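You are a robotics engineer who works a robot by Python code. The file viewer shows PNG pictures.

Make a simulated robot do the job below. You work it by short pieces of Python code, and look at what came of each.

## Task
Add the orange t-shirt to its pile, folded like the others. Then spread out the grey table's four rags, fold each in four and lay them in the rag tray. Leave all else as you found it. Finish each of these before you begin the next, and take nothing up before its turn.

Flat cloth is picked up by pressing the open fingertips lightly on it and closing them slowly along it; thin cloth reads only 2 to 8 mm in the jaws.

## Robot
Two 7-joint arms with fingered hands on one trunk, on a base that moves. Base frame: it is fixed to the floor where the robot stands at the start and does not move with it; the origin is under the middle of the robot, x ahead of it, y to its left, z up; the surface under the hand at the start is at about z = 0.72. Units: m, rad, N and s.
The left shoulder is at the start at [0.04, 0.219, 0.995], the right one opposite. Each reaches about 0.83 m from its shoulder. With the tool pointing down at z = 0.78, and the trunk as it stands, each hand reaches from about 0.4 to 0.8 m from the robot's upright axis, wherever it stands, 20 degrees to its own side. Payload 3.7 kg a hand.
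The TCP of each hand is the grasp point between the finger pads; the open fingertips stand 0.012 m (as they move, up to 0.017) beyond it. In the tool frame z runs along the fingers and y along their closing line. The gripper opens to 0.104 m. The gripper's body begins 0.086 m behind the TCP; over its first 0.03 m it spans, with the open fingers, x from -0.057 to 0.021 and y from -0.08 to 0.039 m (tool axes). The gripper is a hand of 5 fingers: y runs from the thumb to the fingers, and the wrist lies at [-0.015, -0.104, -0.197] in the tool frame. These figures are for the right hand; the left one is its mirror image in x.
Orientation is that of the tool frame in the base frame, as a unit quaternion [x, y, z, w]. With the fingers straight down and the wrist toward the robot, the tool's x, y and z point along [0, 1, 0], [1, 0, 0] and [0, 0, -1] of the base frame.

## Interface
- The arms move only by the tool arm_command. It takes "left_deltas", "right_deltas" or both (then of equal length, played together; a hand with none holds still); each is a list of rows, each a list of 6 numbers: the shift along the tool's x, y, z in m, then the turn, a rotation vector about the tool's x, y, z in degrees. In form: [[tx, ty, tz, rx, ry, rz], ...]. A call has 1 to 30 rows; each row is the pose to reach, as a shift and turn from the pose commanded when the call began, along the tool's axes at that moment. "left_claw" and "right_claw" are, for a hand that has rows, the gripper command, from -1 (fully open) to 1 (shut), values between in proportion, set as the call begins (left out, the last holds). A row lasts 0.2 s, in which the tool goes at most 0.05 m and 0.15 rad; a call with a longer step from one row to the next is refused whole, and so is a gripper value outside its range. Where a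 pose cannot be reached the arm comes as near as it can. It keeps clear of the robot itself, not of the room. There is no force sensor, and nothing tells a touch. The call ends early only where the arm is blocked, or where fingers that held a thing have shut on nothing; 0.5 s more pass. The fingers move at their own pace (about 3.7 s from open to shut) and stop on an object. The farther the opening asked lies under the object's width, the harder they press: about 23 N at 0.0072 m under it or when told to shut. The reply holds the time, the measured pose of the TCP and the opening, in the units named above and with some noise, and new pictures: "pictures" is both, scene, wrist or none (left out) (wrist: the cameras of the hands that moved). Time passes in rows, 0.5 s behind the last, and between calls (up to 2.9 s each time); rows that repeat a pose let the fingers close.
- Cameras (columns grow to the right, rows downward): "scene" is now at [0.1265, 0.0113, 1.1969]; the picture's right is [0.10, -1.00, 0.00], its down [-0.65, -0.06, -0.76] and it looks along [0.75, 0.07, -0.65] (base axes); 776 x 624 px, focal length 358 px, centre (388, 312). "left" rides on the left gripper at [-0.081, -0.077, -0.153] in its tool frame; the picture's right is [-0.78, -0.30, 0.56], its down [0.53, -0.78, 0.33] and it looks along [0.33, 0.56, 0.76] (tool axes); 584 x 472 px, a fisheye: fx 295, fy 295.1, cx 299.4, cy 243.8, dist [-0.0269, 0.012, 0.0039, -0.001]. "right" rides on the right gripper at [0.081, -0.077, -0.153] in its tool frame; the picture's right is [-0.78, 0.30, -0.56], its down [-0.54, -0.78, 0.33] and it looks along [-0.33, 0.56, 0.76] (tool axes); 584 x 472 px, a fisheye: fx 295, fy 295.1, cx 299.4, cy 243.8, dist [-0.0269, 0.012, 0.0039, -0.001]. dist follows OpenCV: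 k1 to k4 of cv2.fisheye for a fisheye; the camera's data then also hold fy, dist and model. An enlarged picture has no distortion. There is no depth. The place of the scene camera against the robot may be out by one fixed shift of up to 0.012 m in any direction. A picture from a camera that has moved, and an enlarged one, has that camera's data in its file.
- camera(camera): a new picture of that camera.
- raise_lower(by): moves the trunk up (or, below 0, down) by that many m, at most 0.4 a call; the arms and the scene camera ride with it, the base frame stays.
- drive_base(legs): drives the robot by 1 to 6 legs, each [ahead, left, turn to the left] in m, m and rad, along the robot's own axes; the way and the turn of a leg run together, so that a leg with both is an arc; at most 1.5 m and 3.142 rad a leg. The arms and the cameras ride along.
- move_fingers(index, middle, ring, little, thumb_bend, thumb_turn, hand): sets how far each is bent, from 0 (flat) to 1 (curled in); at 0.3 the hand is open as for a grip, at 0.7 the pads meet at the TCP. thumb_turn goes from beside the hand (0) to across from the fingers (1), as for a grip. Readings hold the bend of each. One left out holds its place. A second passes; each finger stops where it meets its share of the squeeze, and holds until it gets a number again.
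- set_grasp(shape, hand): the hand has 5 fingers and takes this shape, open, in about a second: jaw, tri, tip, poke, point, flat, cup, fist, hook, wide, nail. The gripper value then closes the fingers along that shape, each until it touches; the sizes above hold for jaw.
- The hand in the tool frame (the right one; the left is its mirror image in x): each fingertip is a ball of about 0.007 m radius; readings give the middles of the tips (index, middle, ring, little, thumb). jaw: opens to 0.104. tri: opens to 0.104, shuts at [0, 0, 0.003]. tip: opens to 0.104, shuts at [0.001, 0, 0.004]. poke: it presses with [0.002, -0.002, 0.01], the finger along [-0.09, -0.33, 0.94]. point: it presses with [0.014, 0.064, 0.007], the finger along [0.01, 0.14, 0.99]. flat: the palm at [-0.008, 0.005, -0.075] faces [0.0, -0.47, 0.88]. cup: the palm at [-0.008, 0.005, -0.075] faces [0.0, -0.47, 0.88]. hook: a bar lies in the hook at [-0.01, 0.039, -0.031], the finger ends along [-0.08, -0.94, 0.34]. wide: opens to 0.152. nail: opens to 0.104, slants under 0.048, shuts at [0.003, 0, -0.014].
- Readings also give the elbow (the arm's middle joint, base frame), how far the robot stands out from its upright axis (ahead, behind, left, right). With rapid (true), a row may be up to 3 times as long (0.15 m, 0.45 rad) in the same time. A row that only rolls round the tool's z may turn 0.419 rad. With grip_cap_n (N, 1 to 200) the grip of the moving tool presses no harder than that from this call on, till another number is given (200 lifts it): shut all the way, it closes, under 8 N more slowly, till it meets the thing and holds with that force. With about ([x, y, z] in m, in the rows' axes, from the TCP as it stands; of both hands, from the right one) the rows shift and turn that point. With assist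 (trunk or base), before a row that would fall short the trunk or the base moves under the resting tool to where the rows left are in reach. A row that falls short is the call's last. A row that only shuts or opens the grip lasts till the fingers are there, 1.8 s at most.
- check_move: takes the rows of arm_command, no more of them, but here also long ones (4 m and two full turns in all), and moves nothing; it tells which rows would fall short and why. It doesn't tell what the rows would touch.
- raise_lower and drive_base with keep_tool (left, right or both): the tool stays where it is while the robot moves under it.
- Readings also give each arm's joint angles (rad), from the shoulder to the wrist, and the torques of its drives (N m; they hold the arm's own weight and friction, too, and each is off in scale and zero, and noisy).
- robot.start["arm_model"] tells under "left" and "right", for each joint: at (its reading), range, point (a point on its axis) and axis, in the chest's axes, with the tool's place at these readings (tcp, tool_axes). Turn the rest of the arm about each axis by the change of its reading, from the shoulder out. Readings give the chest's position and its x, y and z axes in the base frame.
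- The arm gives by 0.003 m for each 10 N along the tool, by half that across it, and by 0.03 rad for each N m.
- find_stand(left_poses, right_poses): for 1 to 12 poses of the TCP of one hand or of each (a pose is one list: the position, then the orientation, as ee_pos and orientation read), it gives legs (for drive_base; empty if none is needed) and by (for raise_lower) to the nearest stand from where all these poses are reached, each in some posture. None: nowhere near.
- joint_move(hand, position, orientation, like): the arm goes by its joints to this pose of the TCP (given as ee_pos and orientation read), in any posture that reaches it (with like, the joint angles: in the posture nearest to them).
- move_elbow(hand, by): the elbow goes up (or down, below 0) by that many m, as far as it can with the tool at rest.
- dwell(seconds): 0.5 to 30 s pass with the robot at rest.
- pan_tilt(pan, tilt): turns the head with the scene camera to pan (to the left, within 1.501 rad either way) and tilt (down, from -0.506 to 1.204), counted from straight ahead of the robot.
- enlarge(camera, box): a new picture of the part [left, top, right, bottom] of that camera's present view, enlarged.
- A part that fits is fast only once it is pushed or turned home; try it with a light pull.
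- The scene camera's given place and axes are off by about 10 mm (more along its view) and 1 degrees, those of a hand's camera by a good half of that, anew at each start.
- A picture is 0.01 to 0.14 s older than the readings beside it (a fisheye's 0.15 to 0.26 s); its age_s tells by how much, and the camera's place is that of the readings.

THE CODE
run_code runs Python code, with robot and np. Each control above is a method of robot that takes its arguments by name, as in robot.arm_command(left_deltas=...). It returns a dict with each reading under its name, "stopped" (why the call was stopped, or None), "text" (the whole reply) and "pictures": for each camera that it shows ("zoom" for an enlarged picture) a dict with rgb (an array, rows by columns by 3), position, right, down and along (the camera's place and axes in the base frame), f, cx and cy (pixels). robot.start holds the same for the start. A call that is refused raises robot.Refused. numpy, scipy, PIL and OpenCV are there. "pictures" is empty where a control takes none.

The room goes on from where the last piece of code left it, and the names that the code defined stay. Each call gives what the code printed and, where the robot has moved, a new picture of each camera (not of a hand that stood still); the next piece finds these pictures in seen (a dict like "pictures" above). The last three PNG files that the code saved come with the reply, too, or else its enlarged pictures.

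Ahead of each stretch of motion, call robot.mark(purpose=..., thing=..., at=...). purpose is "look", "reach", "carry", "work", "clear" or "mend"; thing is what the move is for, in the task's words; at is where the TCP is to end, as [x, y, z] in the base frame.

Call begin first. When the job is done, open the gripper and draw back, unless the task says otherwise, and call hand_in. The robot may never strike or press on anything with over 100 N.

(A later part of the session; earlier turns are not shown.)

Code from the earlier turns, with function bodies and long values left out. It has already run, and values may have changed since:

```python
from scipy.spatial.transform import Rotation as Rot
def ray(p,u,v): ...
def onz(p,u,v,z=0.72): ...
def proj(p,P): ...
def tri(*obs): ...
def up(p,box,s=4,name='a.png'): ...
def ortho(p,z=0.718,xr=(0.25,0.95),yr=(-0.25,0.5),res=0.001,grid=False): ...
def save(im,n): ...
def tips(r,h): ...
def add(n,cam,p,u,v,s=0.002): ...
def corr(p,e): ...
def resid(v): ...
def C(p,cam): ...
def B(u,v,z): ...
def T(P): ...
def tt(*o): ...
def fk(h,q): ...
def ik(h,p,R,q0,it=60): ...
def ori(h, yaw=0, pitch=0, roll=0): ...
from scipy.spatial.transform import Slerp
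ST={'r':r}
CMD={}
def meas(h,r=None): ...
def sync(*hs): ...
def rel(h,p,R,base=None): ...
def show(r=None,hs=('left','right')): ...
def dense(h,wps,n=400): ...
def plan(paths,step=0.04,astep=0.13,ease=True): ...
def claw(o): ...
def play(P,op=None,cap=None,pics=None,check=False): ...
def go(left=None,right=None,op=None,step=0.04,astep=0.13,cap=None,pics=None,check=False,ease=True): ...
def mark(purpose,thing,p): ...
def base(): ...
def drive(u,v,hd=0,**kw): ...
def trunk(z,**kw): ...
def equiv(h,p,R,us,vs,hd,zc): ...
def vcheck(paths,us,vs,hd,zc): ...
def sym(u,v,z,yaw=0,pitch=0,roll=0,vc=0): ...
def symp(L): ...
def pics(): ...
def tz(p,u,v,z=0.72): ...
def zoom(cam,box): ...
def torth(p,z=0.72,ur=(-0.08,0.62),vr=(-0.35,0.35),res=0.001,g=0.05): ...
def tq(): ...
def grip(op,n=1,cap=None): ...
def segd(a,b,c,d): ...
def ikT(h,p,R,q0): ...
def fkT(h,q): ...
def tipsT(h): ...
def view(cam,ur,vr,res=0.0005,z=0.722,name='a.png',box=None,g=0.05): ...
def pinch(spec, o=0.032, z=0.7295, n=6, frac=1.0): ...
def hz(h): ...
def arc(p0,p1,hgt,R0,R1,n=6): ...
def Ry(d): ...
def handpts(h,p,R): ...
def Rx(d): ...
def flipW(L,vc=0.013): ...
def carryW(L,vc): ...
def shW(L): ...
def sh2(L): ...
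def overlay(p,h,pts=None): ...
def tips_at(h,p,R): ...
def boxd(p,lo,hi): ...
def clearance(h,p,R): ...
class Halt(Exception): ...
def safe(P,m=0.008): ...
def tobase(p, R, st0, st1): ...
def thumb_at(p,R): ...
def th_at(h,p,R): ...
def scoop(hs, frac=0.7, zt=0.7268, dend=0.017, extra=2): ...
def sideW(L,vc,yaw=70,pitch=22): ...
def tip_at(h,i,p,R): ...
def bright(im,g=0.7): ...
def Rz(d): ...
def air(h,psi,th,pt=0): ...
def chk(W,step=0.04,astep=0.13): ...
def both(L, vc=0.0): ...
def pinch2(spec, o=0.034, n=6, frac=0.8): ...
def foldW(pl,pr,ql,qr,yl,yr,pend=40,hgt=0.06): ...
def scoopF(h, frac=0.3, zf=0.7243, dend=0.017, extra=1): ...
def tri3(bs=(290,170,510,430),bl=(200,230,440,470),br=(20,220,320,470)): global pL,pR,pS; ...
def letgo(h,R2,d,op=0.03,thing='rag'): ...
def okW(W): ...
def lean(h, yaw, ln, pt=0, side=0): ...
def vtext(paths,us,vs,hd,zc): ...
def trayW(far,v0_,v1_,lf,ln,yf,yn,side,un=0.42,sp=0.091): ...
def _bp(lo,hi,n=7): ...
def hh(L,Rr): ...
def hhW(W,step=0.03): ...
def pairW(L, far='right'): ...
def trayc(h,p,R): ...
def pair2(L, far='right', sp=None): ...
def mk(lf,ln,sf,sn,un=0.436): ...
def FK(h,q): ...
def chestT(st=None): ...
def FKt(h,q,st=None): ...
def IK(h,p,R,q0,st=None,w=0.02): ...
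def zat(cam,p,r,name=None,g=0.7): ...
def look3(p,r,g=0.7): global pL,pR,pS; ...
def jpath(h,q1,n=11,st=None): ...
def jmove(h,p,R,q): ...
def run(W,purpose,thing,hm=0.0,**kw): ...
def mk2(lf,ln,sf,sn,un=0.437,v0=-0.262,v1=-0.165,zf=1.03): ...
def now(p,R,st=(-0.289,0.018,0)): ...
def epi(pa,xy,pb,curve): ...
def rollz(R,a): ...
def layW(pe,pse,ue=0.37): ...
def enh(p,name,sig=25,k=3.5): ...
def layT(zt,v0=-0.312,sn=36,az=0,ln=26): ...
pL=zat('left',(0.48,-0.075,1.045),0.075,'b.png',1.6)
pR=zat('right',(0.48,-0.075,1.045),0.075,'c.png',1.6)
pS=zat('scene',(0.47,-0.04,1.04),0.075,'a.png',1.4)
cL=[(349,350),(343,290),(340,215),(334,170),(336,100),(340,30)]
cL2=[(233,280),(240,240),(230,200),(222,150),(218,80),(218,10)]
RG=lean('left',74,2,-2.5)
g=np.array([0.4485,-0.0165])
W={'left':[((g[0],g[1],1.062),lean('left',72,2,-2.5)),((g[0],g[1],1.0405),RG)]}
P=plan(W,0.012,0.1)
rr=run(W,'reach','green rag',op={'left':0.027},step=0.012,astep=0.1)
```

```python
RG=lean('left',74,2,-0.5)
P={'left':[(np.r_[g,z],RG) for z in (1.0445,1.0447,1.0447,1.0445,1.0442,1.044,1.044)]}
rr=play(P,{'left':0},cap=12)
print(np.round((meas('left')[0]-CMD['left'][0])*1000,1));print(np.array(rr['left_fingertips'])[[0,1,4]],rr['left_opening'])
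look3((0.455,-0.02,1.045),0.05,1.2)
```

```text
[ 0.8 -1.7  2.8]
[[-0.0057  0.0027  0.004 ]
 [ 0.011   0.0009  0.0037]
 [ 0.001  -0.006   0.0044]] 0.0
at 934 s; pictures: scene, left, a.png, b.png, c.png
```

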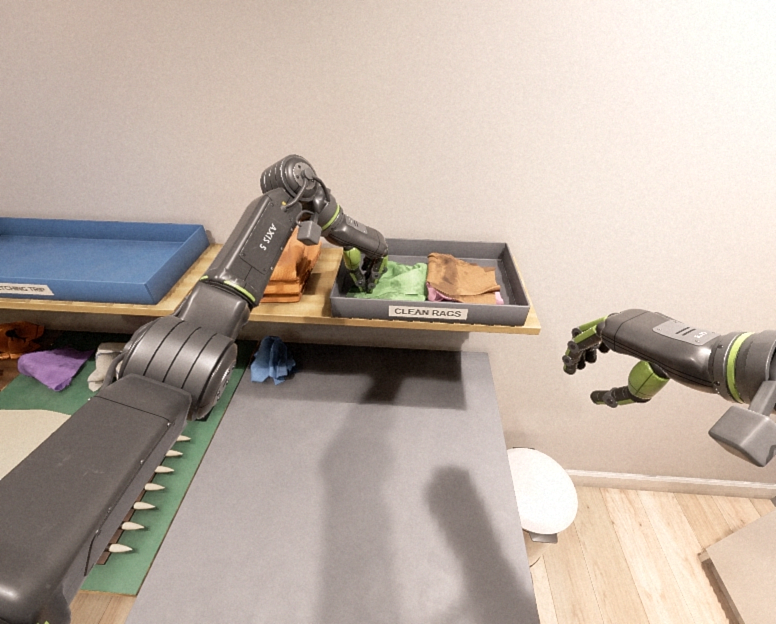

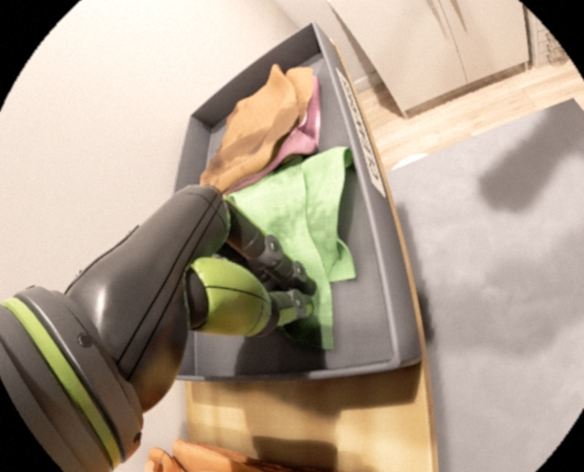

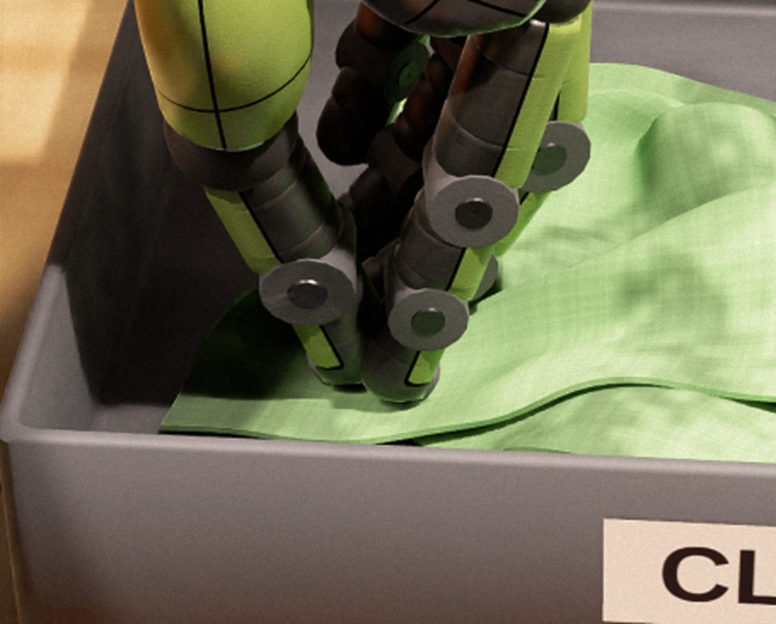

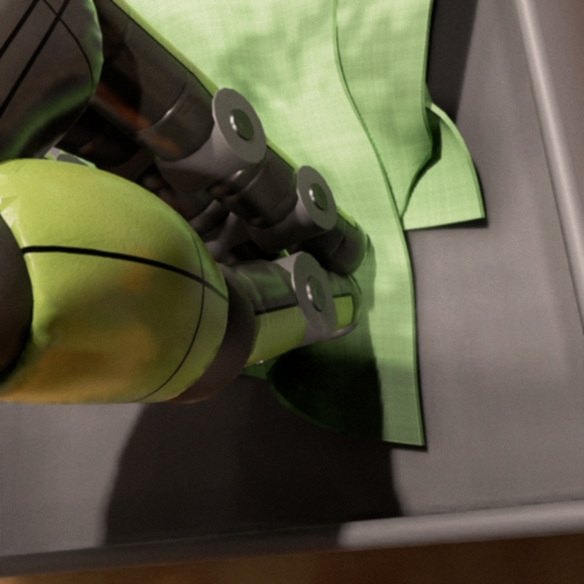

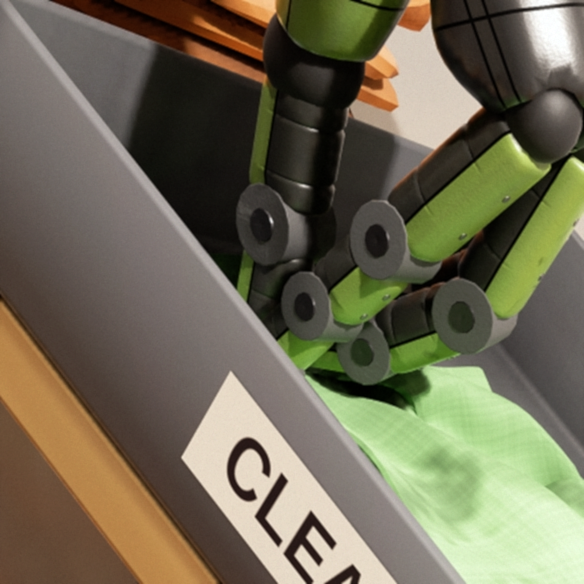

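```python
R2=lean('left',72,9,6.5)
p0,R0=CMD['left'];sl=Slerp([0,1],Rot.from_matrix([R0,R2]))
p1=np.array([0.4475,-0.0175,1.0432])
P={'left':[(p0+[0,0,0.001],R0)]*4+[(p0+(p1-p0)*f,sl(f).as_matrix()) for f in (0.5,1)]}
print(np.min([trayc('left',*x) for x in P['left']],0));play(P,check=True)
mark('mend','green rag',p1);rr=play(P,{'left':0.021})
print(np.round((meas('left')[0]-CMD['left'][0])*1000,1));print(tipsT('left'))
look3((0.455,-0.02,1.045),0.05,1.2)
```

```text
[ 0.013  0.077  0.218 -0.001  0.002  0.02 ]
6 rows: every row is in reach
left fingertips at the last pose, as now bent (base frame): [[0.751, 0.06, 1.038], [0.766, 0.065, 1.041], [0.782, 0.07, 1.047], [0.795, 0.072, 1.061], [0.756, 0.068, 1.039]]
[ 0.7 -1.   0.4]
[[ 0.4475 -0.0344  1.0421]
 [ 0.4647 -0.0322  1.0457]
 [ 0.4779 -0.0247  1.0492]
 [ 0.4913 -0.02    1.0644]
 [ 0.4459 -0.0135  1.0423]]
at 937 s; pictures: scene, left, a.png, b.png, c.png
```

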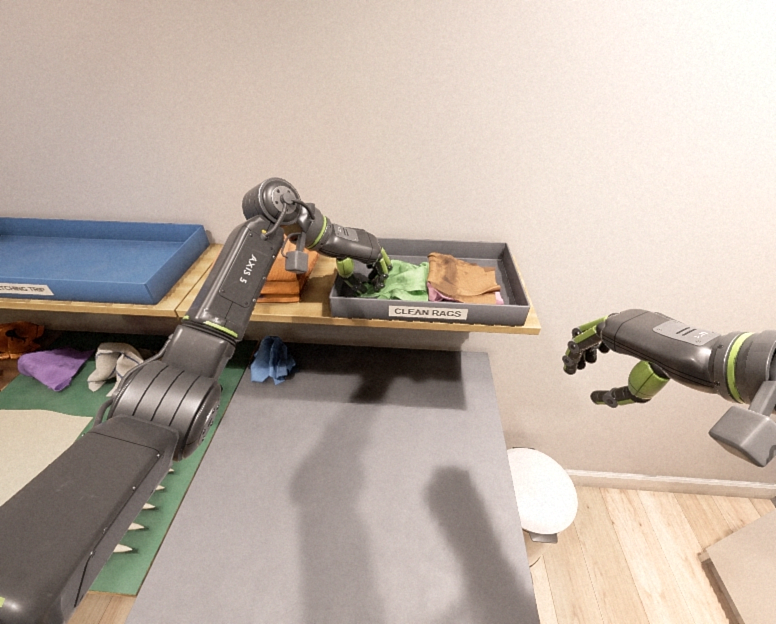

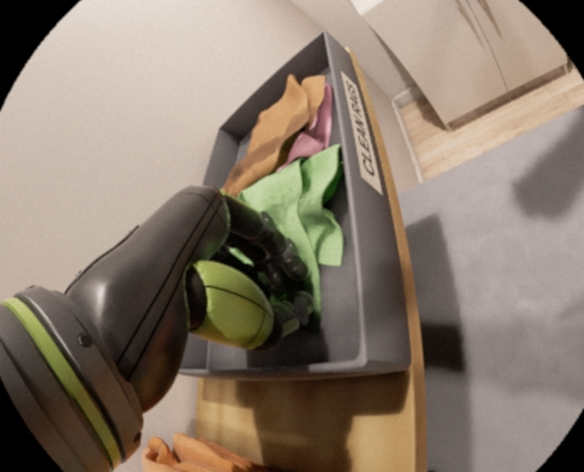

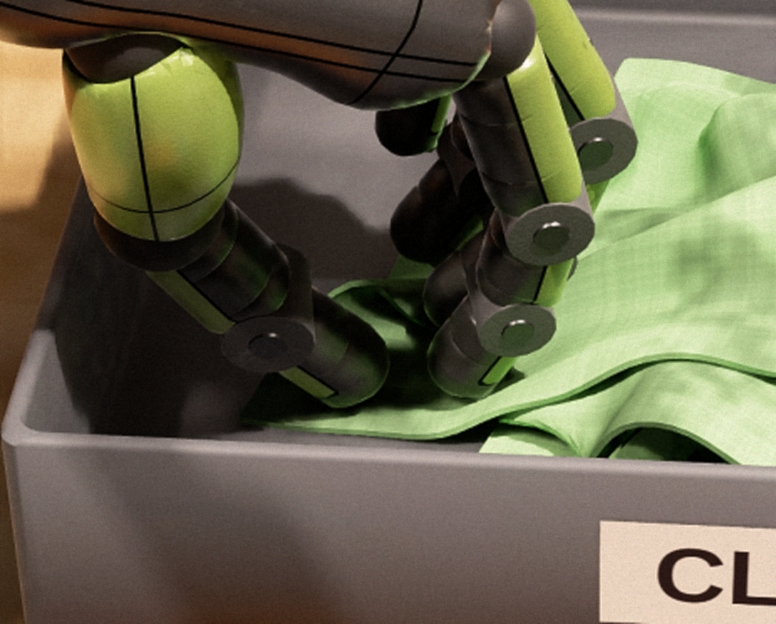

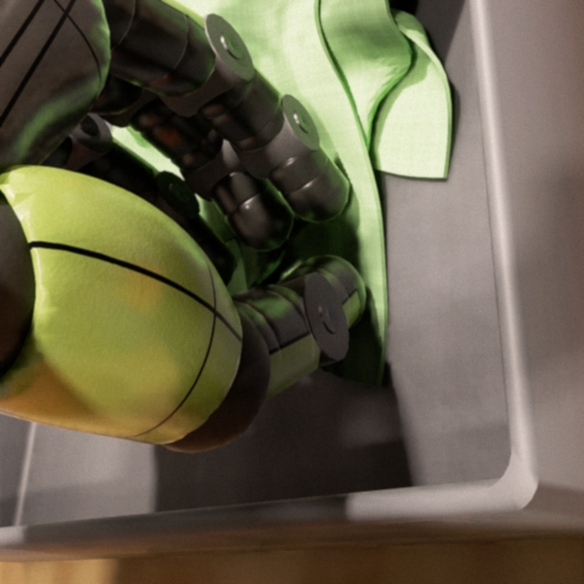

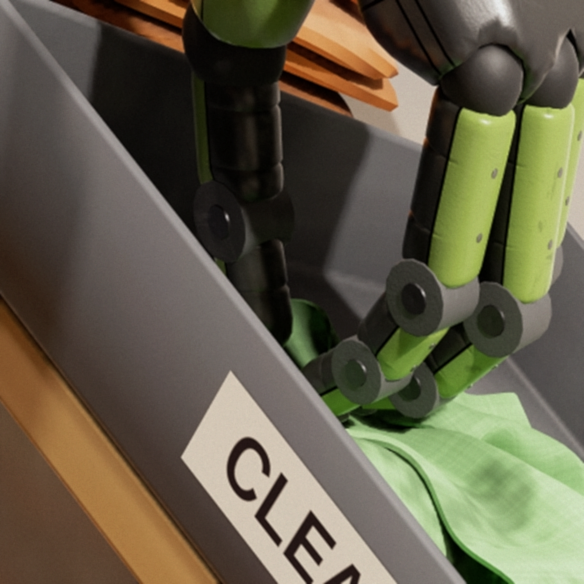

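```python
print('tip',tt((pS,245,420),(pL,384,384)))
R2=lean('left',72,9,5.5);g=np.array([0.4465,-0.0195])
P={'left':[(np.r_[g,z],R2) for z in (1.049,1.053,1.053,1.053,1.049,1.0445,1.0422)]}
print(np.min([trayc('left',*x) for x in P['left']],0))
rr=play(P,{'left':0.026})
print(np.round((meas('left')[0]-CMD['left'][0])*1000,1));print(tipsT('left'))
look3((0.455,-0.02,1.045),0.05,1.0)
```

```text
tip (array([0.4382, 0.0058, 1.035 ]), array([0.0011, 0.0011]))
[ 0.012  0.086  0.219 -0.001  0.002  0.022]
[-0.2 -0.8  5. ]
[[ 0.4472 -0.0412  1.0453]
 [ 0.4627 -0.0368  1.0478]
 [ 0.4779 -0.0314  1.0542]
 [ 0.491  -0.0268  1.0686]
 [ 0.4421 -0.0009  1.0422]]
at 939 s; pictures: scene, left, a.png, b.png, c.png
```

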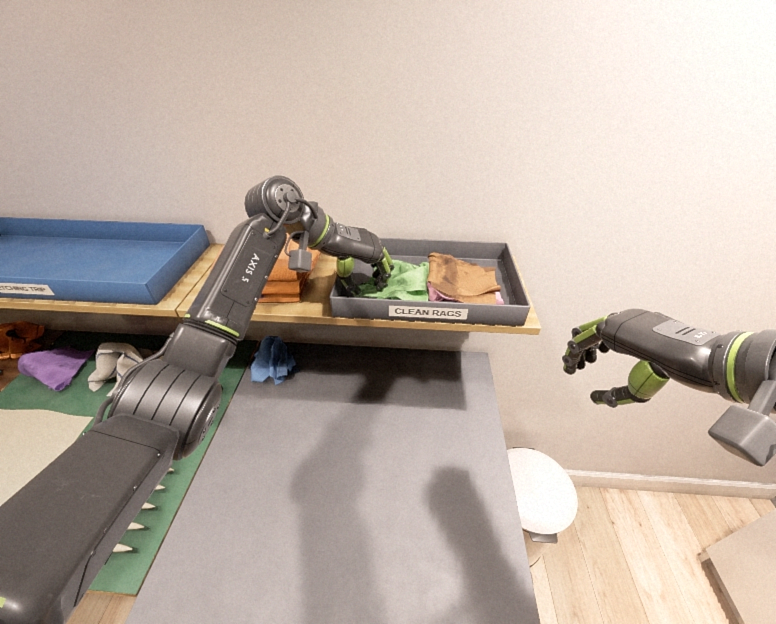

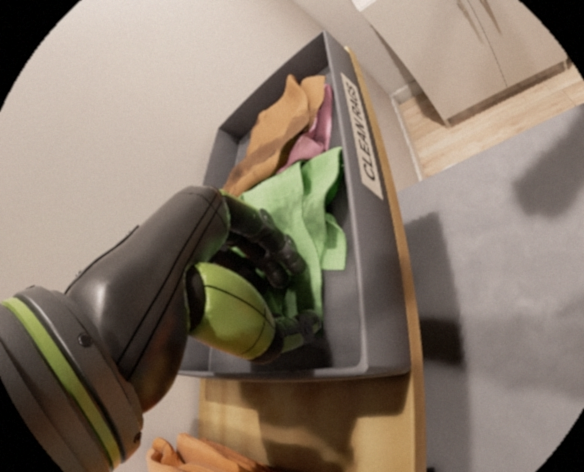

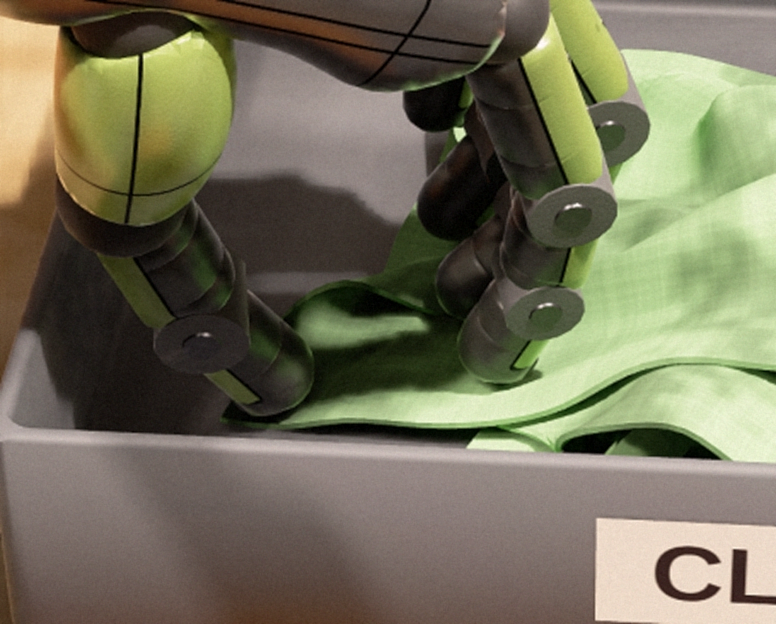

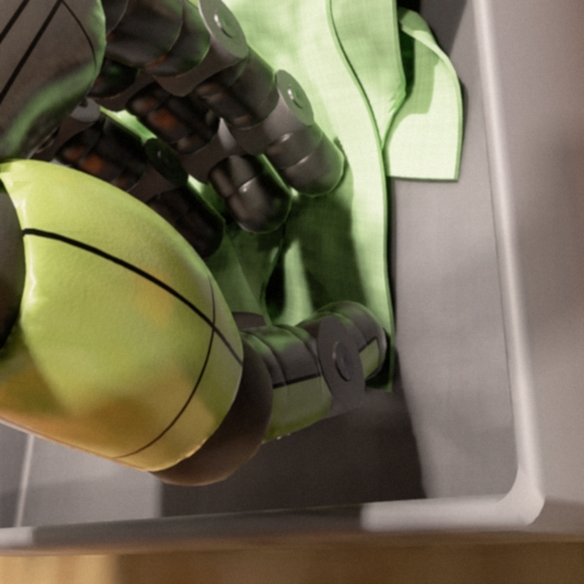

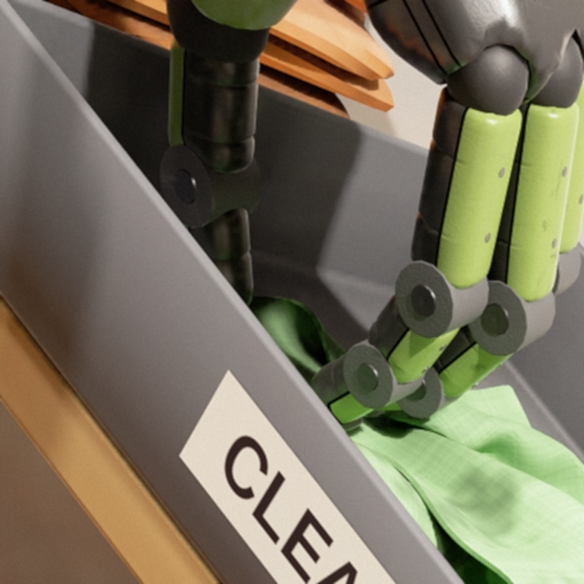

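```python
R3=lean('left',72,9,4.5)
P={'left':[(np.r_[g,z],R3) for z in (1.0445,1.0445,1.0445,1.0442,1.044,1.0437,1.0437)]}
rr=play(P,{'left':0},cap=14)
print(np.round((meas('left')[0]-CMD['left'][0])*1000,1));print(np.array(rr['left_fingertips'])[[0,1,4]],rr['left_opening'])
look3((0.455,-0.02,1.045),0.05,1.0)
```

```text
[ 0.3 -1.1  3.8]
[[-0.0064  0.0067  0.0054]
 [ 0.0107 -0.0023  0.0029]
 [ 0.0017 -0.0053  0.0043]] 0.0
at 941 s; pictures: scene, left, a.png, b.png, c.png
```

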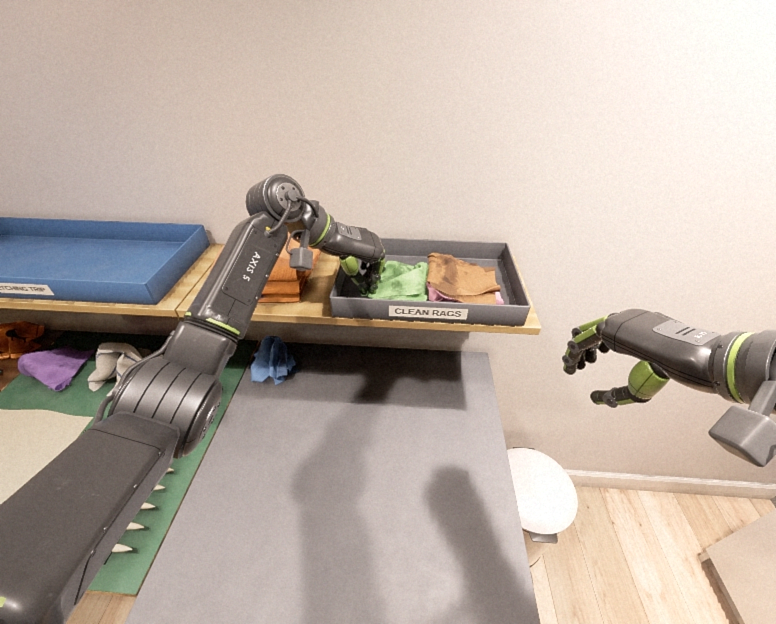

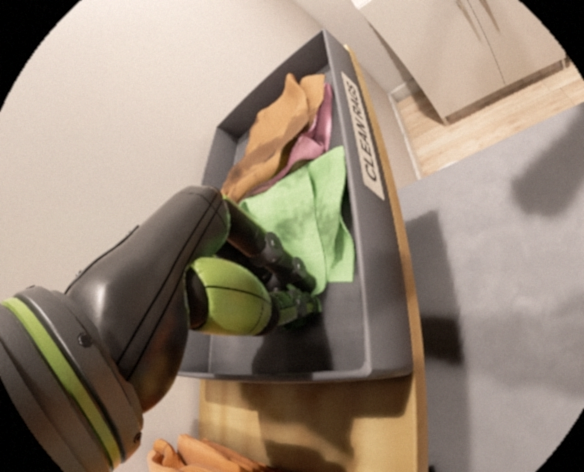

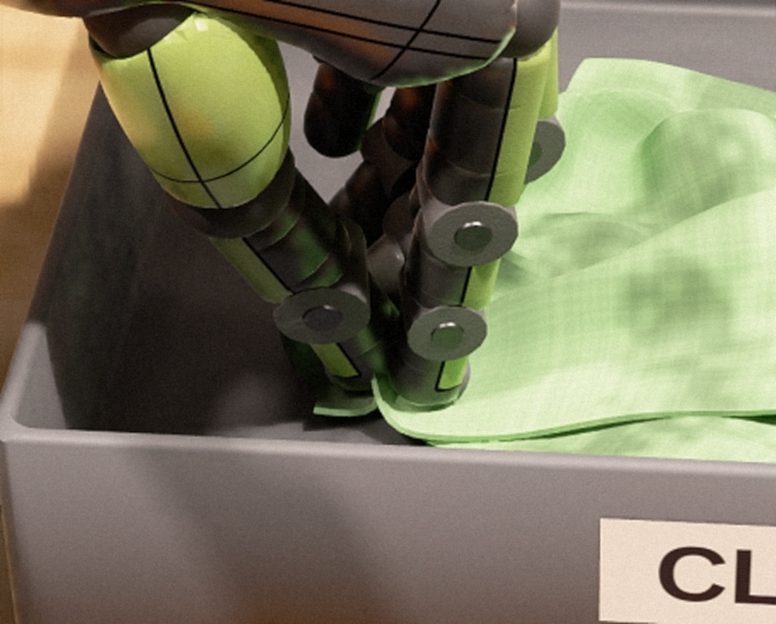

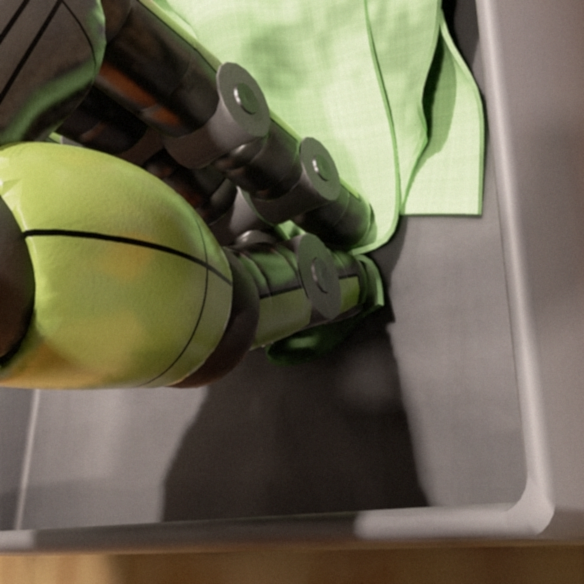

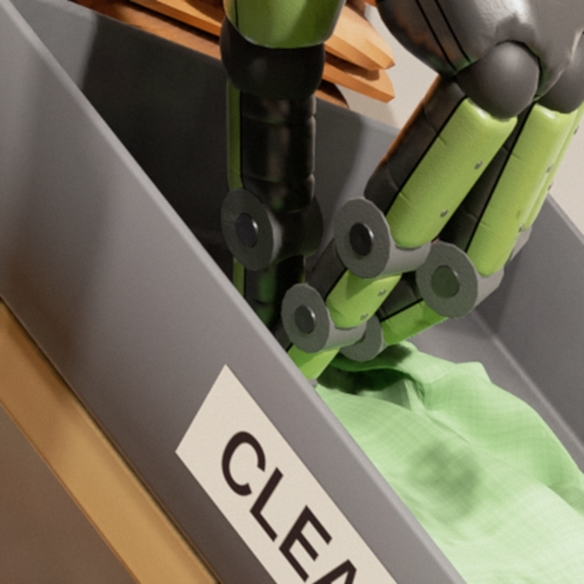

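```python
W={'left':[((0.446,-0.0195,1.06),R3),((0.442,-0.016,1.105),lean('left',74,9,2))]}
rr=run(W,'mend','green rag',step=0.015)
print(np.array(rr['left_fingertips'])[[0,1,4]],rr['left_opening'])
pS=zat('scene',(0.455,-0.05,1.07),0.09,'a.png',1.0);pR=zat('right',(0.455,-0.05,1.07),0.09,'c.png',1.0)
```

```text
[[-0.0064  0.0067  0.0054]
 [ 0.0119 -0.0008  0.0023]
 [ 0.001  -0.003   0.0034]] 0.0
at 943 s; pictures: scene, left, a.png, c.png
```

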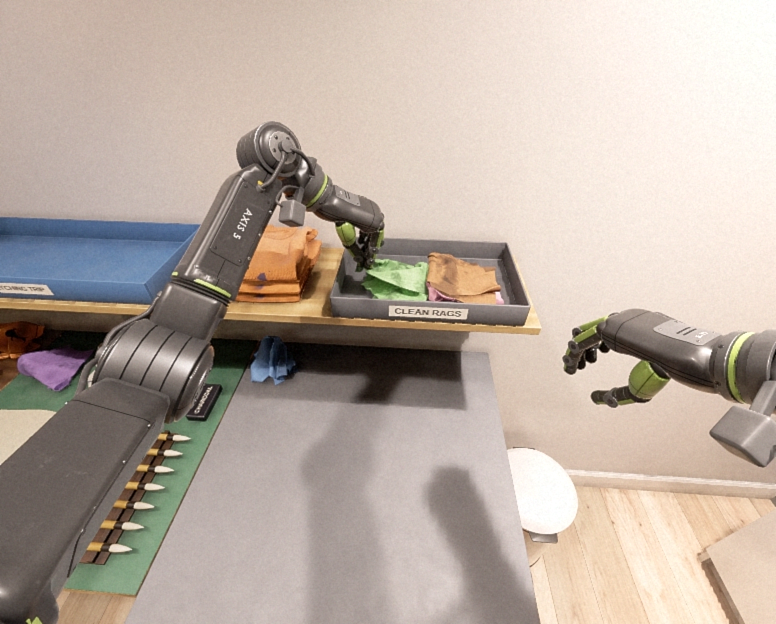

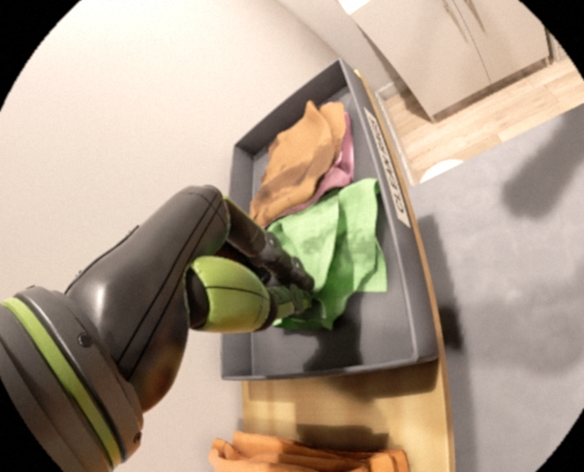

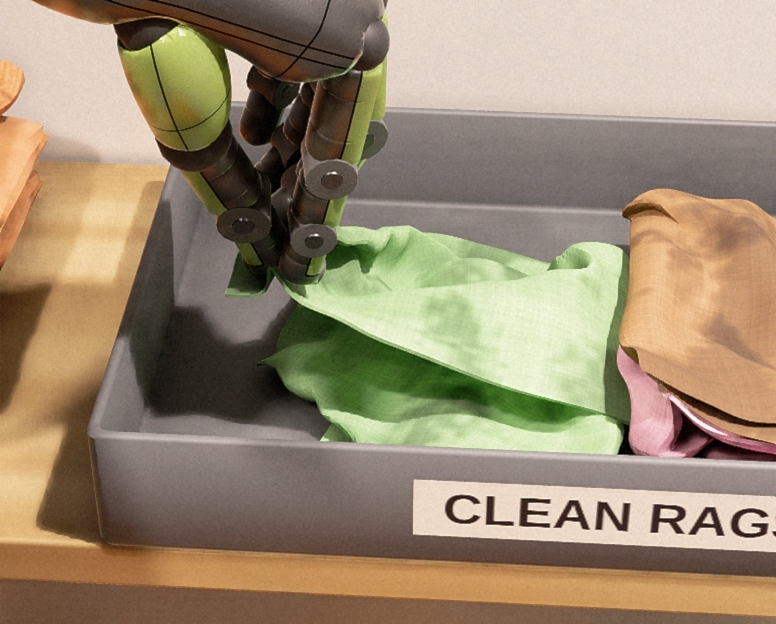

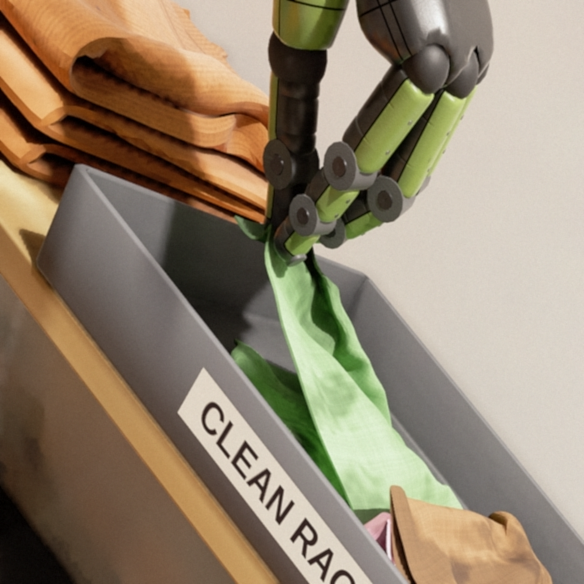

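```python
W={'left':[((0.435,-0.012,1.17),lean('left',76,11,4)),((0.41,-0.012,1.25),lean('left',80,16,8)),((0.34,-0.025,1.27),lean('left',85,20,8)),((0.27,-0.04,1.23),lean('left',88,20,4))]}
chk(W)
rr=run(W,'mend','green rag',step=0.025)
print(np.array(rr['left_fingertips'])[[0,1,4]],rr['left_joint angles'],T(np.array(rr['left_elbow'])))
pS=zat('scene',(0.36,-0.08,1.08),0.2,'a.png',1.0)
```

```text
9 True every row is in reach | left 
[[-0.0064  0.0067  0.0054]
 [ 0.0119 -0.0008  0.0023]
 [ 0.001  -0.003   0.0034]] [1.321, 0.405, -0.536, 1.796, -1.693, 1.723, 2.674] [0.1361 0.2341 1.1741]
at 946 s; pictures: scene, left, a.png
```

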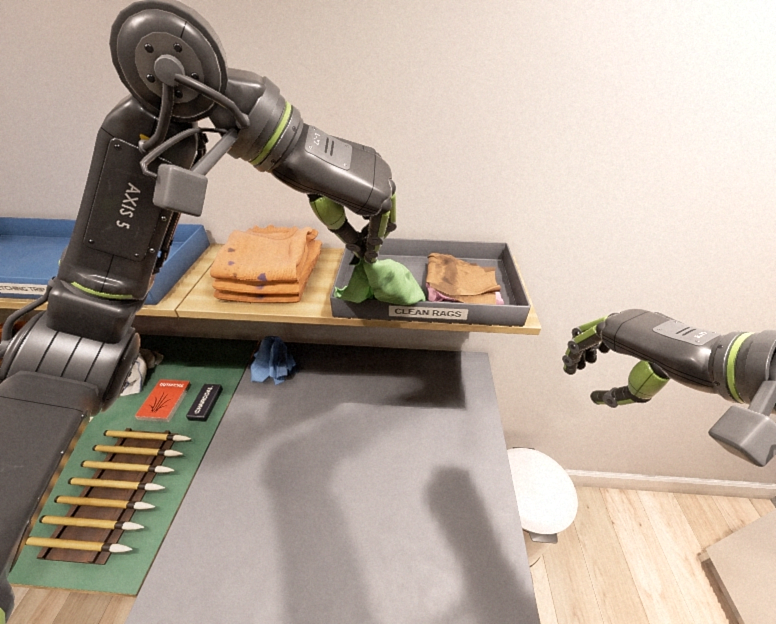

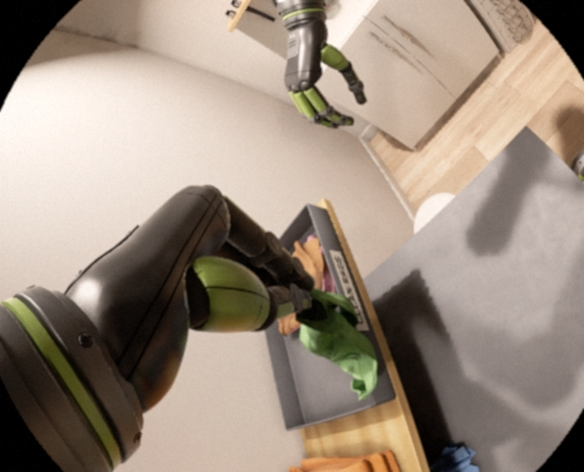

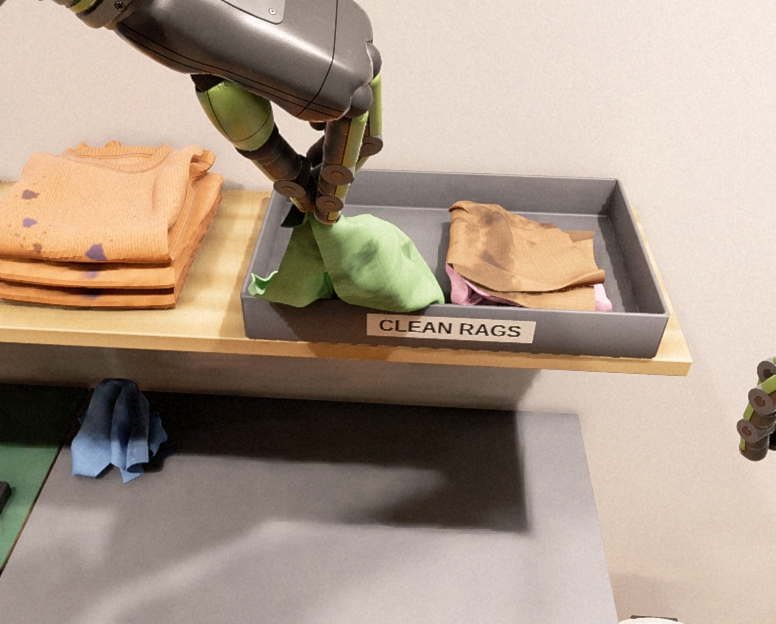

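```python
W={'left':[((0.285,-0.035,1.30),lean('left',88,22,8)),((0.295,-0.03,1.375),lean('left',88,24,14)),((0.255,-0.03,1.385),lean('left',88,24,14))]}
chk(W)
rr=run(W,'mend','green rag',step=0.025)
print(np.array(rr['left_fingertips'])[[0,1,4]],rr['left_joint angles'],T(np.array(rr['left_elbow'])))
```

```text
6 True every row is in reach | left 
[[-0.0064  0.0067  0.0054]
 [ 0.0119 -0.0008  0.0023]
 [ 0.001  -0.003   0.0034]] [1.669, 0.401, -0.487, 1.534, -1.484, 1.719, 2.646] [0.1372 0.2332 1.2769]
at 948 s; pictures: scene, left
```

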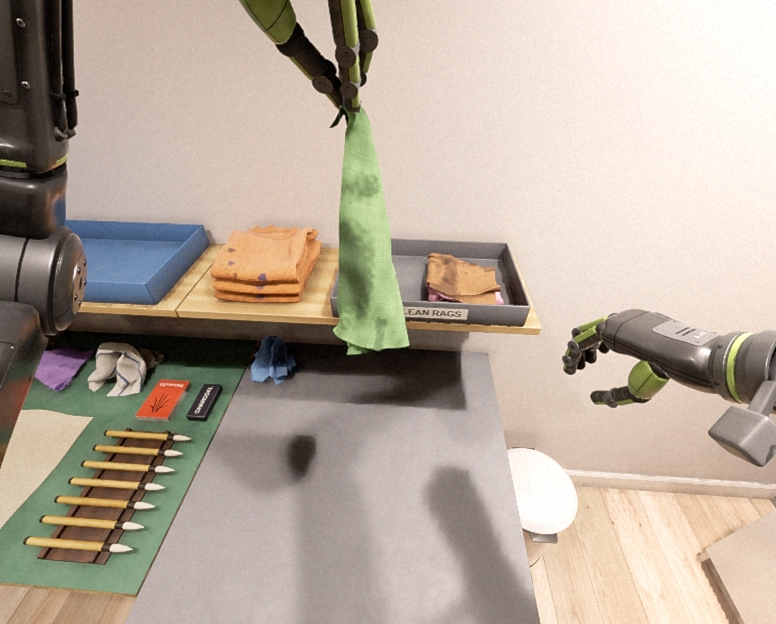

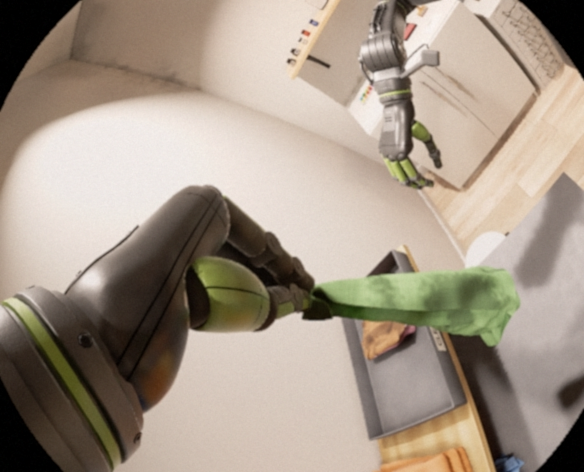

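```python
mark('mend','green rag',(0.2,0.04,1.09))
rr=drive(-0.289,0.018,0);rr=trunk(1.105)
print(CMD['left'][0],CMD['right'][0],rr['left_joint angles'],rr['right_joint angles'])
# preview of the left arm's postures on the way down
q=np.array(rr['left_joint angles'])
for p,R in [((0.2,0.03,1.10),lean('left',88,20,4))]:
    for q0 in (q,[2.646,0.295,-2.461,1.861,0.105,0.417,1.751],[2.2,0.6,-1.7,1.8,-0.7,0.9,2.2]):
        s,e=IK('left',np.array(p),R,np.array(q0));print(np.round(s,2),round(e,4),np.round(FKt('left',s)[2][3],3))
```

```text
base [-0.288  0.019 -0.403] None
trunk [0.0279, 0.174, 1.1042] None
[0.1622 0.0879 1.2594] [ 0.1147 -0.191   0.9765] [1.67, 0.4, -0.489, 1.527, -1.484, 1.721, 2.644] [1.124, 1.419, -0.948, 2.428, 1.196, -0.923, 0.592]
[ 1.41  0.35 -0.71  1.67 -1.71  1.58  2.66] 0.0001 [0.053 0.332 1.072]
[ 2.62  0.3  -2.51  1.67  0.08  0.6   1.74] 0.0002 [-0.08   0.317  1.363]
[ 2.24  0.56 -1.91  1.67 -0.86  0.79  2.42] 0.0002 [-0.024  0.388  1.272]
at 952 s; pictures: scene, right, left
```

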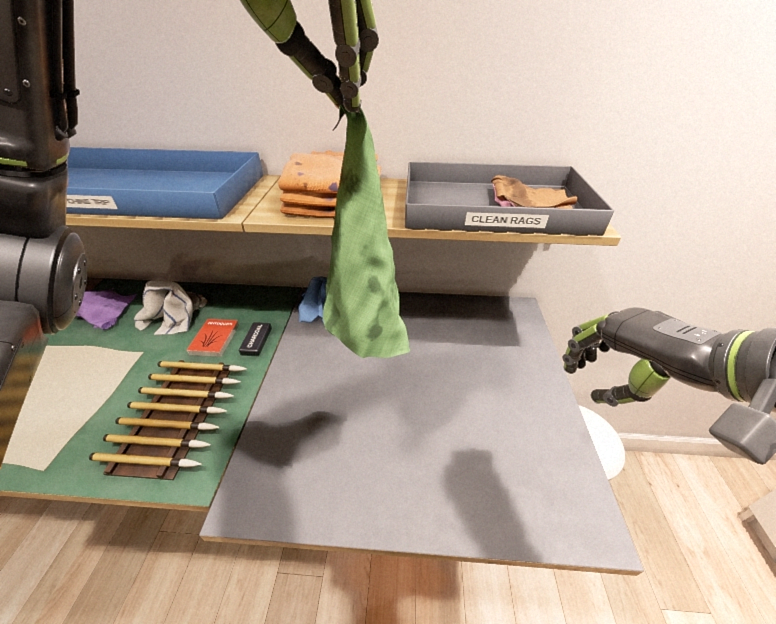

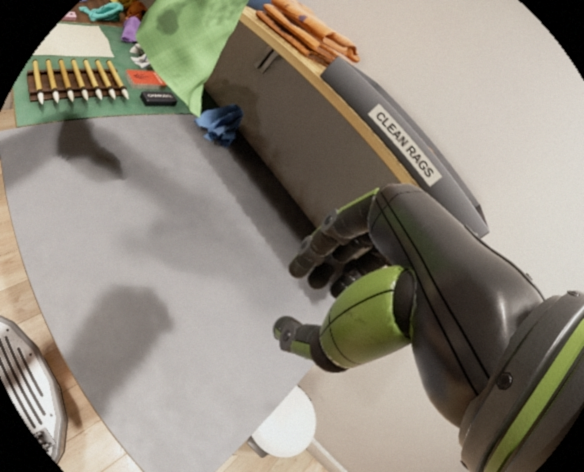

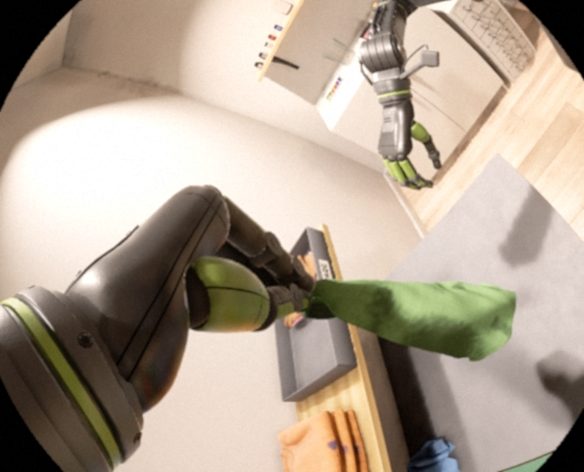

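```python
W={'left':[((0.2,0.035,1.095),lean('left',88,20,4))],'right':[((0.13,-0.15,0.885),air('right',25,70,0))]}
print(hhW(W).min());chk(W)
rr=run(W,'mend','green rag',step=0.025)
e=T(np.array(rr['left_elbow']));print(e,rr['left_joint angles'],rr['right_joint angles'])
rr=robot.move_elbow(hand='left',by=float(1.36-e[2]));ST['r']=rr;print(rr['stopped'],rr['left_joint angles'],T(np.array(rr['left_elbow'])),np.array(rr['left_fingertips'])[[0,1,4],1])
print(np.round((meas('left')[0]-CMD['left'][0])*1000,1))
```

```text
0.215
11 True every row is in reach | left 
[0.0511 0.337  1.067 ] [1.389, 0.363, -0.702, 1.689, -1.716, 1.585, 2.662] [0.232, 1.311, -0.859, 2.346, -0.478, -0.517, 2.908]
None [2.553, 0.386, -2.402, 1.684, -0.164, 0.592, 1.911] [-0.0689  0.3437  1.3458] [ 0.0044 -0.0012 -0.0009]
[ 0.2 -0.   0.1]
at 962 s; pictures: scene, right, left
```

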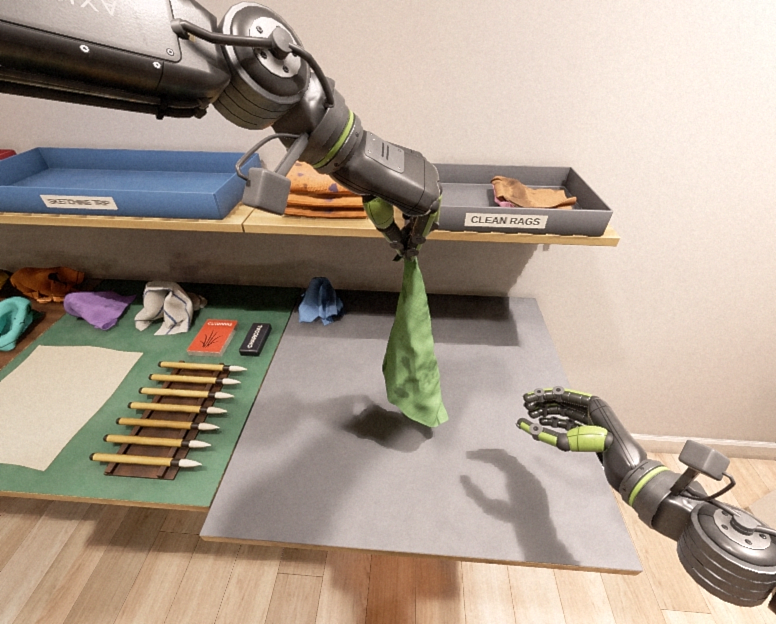

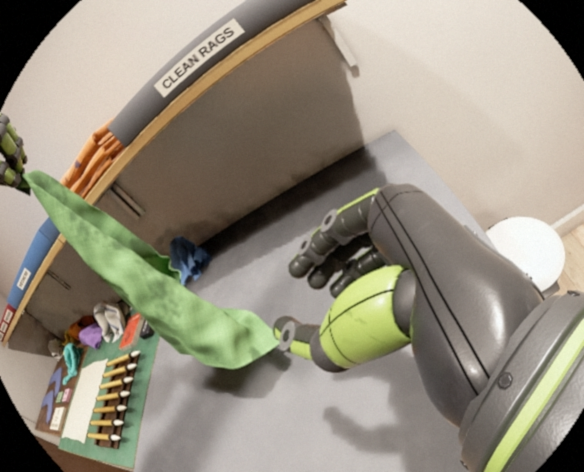

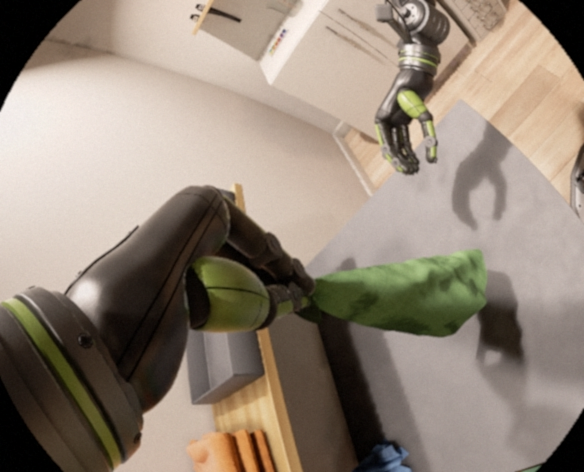

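```python
look3((0.21,0.03,0.87),0.12,0.9)
```

```text
at 963 s; pictures: a.png, b.png, c.png
```

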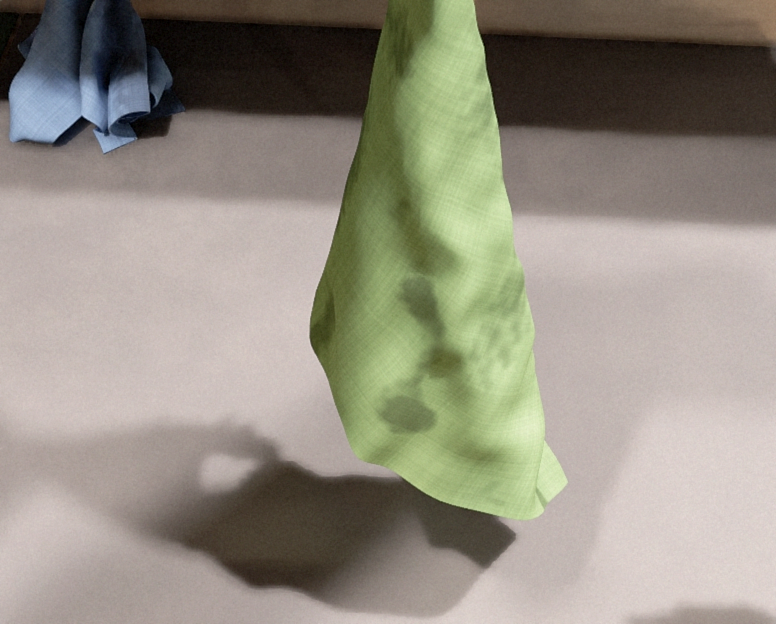

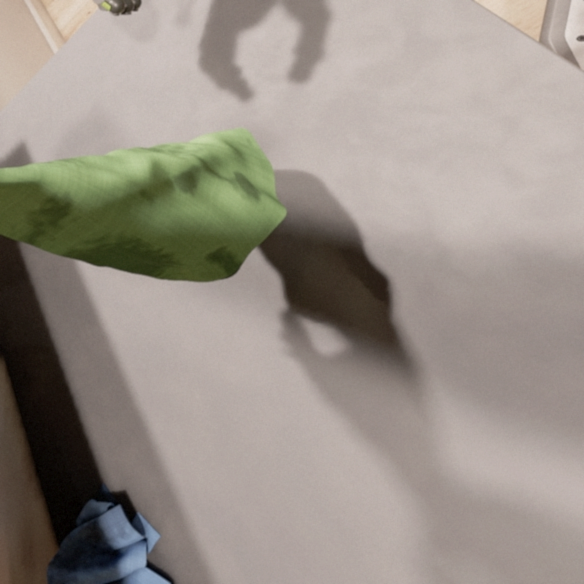

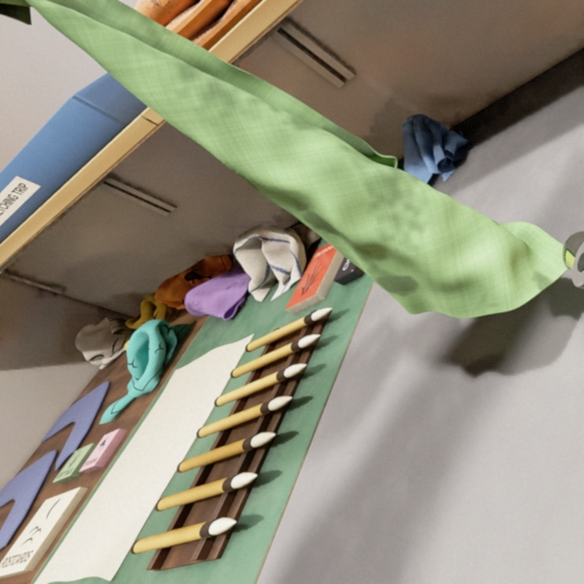

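```python
print('bottom',tt((pS,568,482),(pR,568,262)),tt((pS,538,516),(pR,500,312)))
z1=zat('scene',CMD['left'][0]-[0,0,0.01],0.035,'a.png',0.8);z2=zat('left',CMD['left'][0]-[0,0,0.01],0.035,'b.png',0.8);z3=zat('right',(0.22,0.02,0.84),0.08,'c.png',1.0)
```

```text
bottom (array([ 0.1915, -0.0563,  0.7802]), array([0.0005, 0.0005])) (array([ 0.1446, -0.0358,  0.8228]), array([0.0001, 0.0001]))
at 963 s; pictures: a.png, b.png, c.png
```

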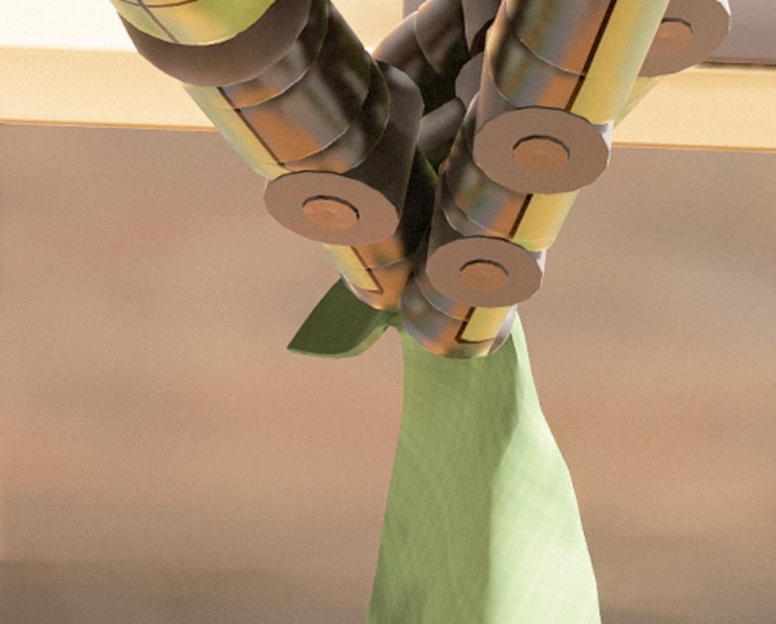

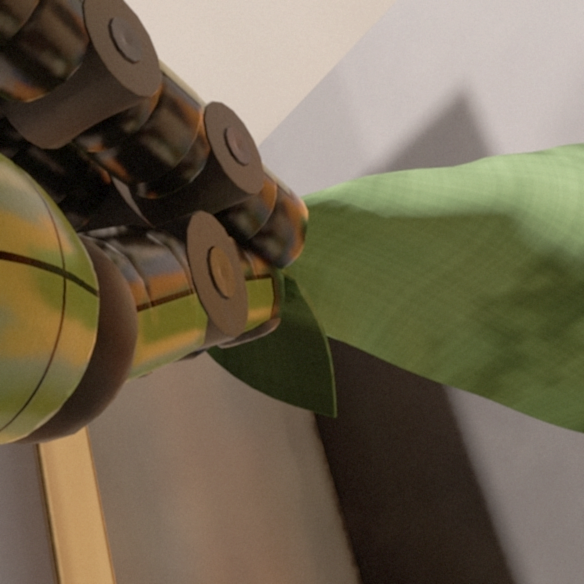

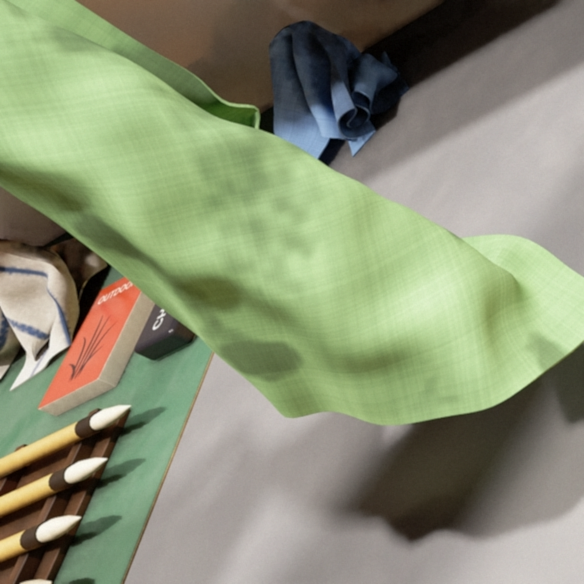

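```python
W={'left':[((0.205,0.04,1.093),lean('left',55,14,4)),((0.225,0.04,1.088),air('left',-15,8,12)),((0.25,0.03,1.085),air('left',30,16,8))]}
chk(W)
rr=run(W,'mend','green rag',astep=0.11)
print(np.array(rr['left_fingertips'])[[0,1,4],1],rr['left_joint angles'])
look3((0.25,0.03,0.87),0.12,0.9)
```

```text
17 True left hand would fall short: row 7, 8, 9, 10, 11, 12, 13, 14, 15, 16, 17 (row 7: joint 3, 7 at its end (1 is at the shoulder); short by 0.003 m and 0.14 rad; another posture of the arm reaches the last pose; with assist the robot looks for a place from which the rows are in reach) | left 
NOT RUN 20 left hand would fall short: row 8, 9, 10, 11, 12, 13, 14, 15, 16, 17, 18, 19, 20 (row 8: joint 3, 7 at its end (1 is at the shoulder); short by 0.002 m and 0.105 rad; another posture of the arm reaches the last pose; with assist the robot looks for a place from which the rows are in reach)
left 
Traceback (most recent call last):
  File "code425", line 4, in <module>
    rr=run(W,'mend','green rag',astep=0.11)
  File "code303", line 6, in run
    return _run0(W,purpose,thing,**kw)
  File "code92", line 30, in run
    print('NOT RUN',n,rr['text'].split('fingertips')[0]);raise Halt('reach')
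                                                         ^^^^^^^^^^^^^^^^^^^
Halt: reach
at 963 s; pictures: scene
```

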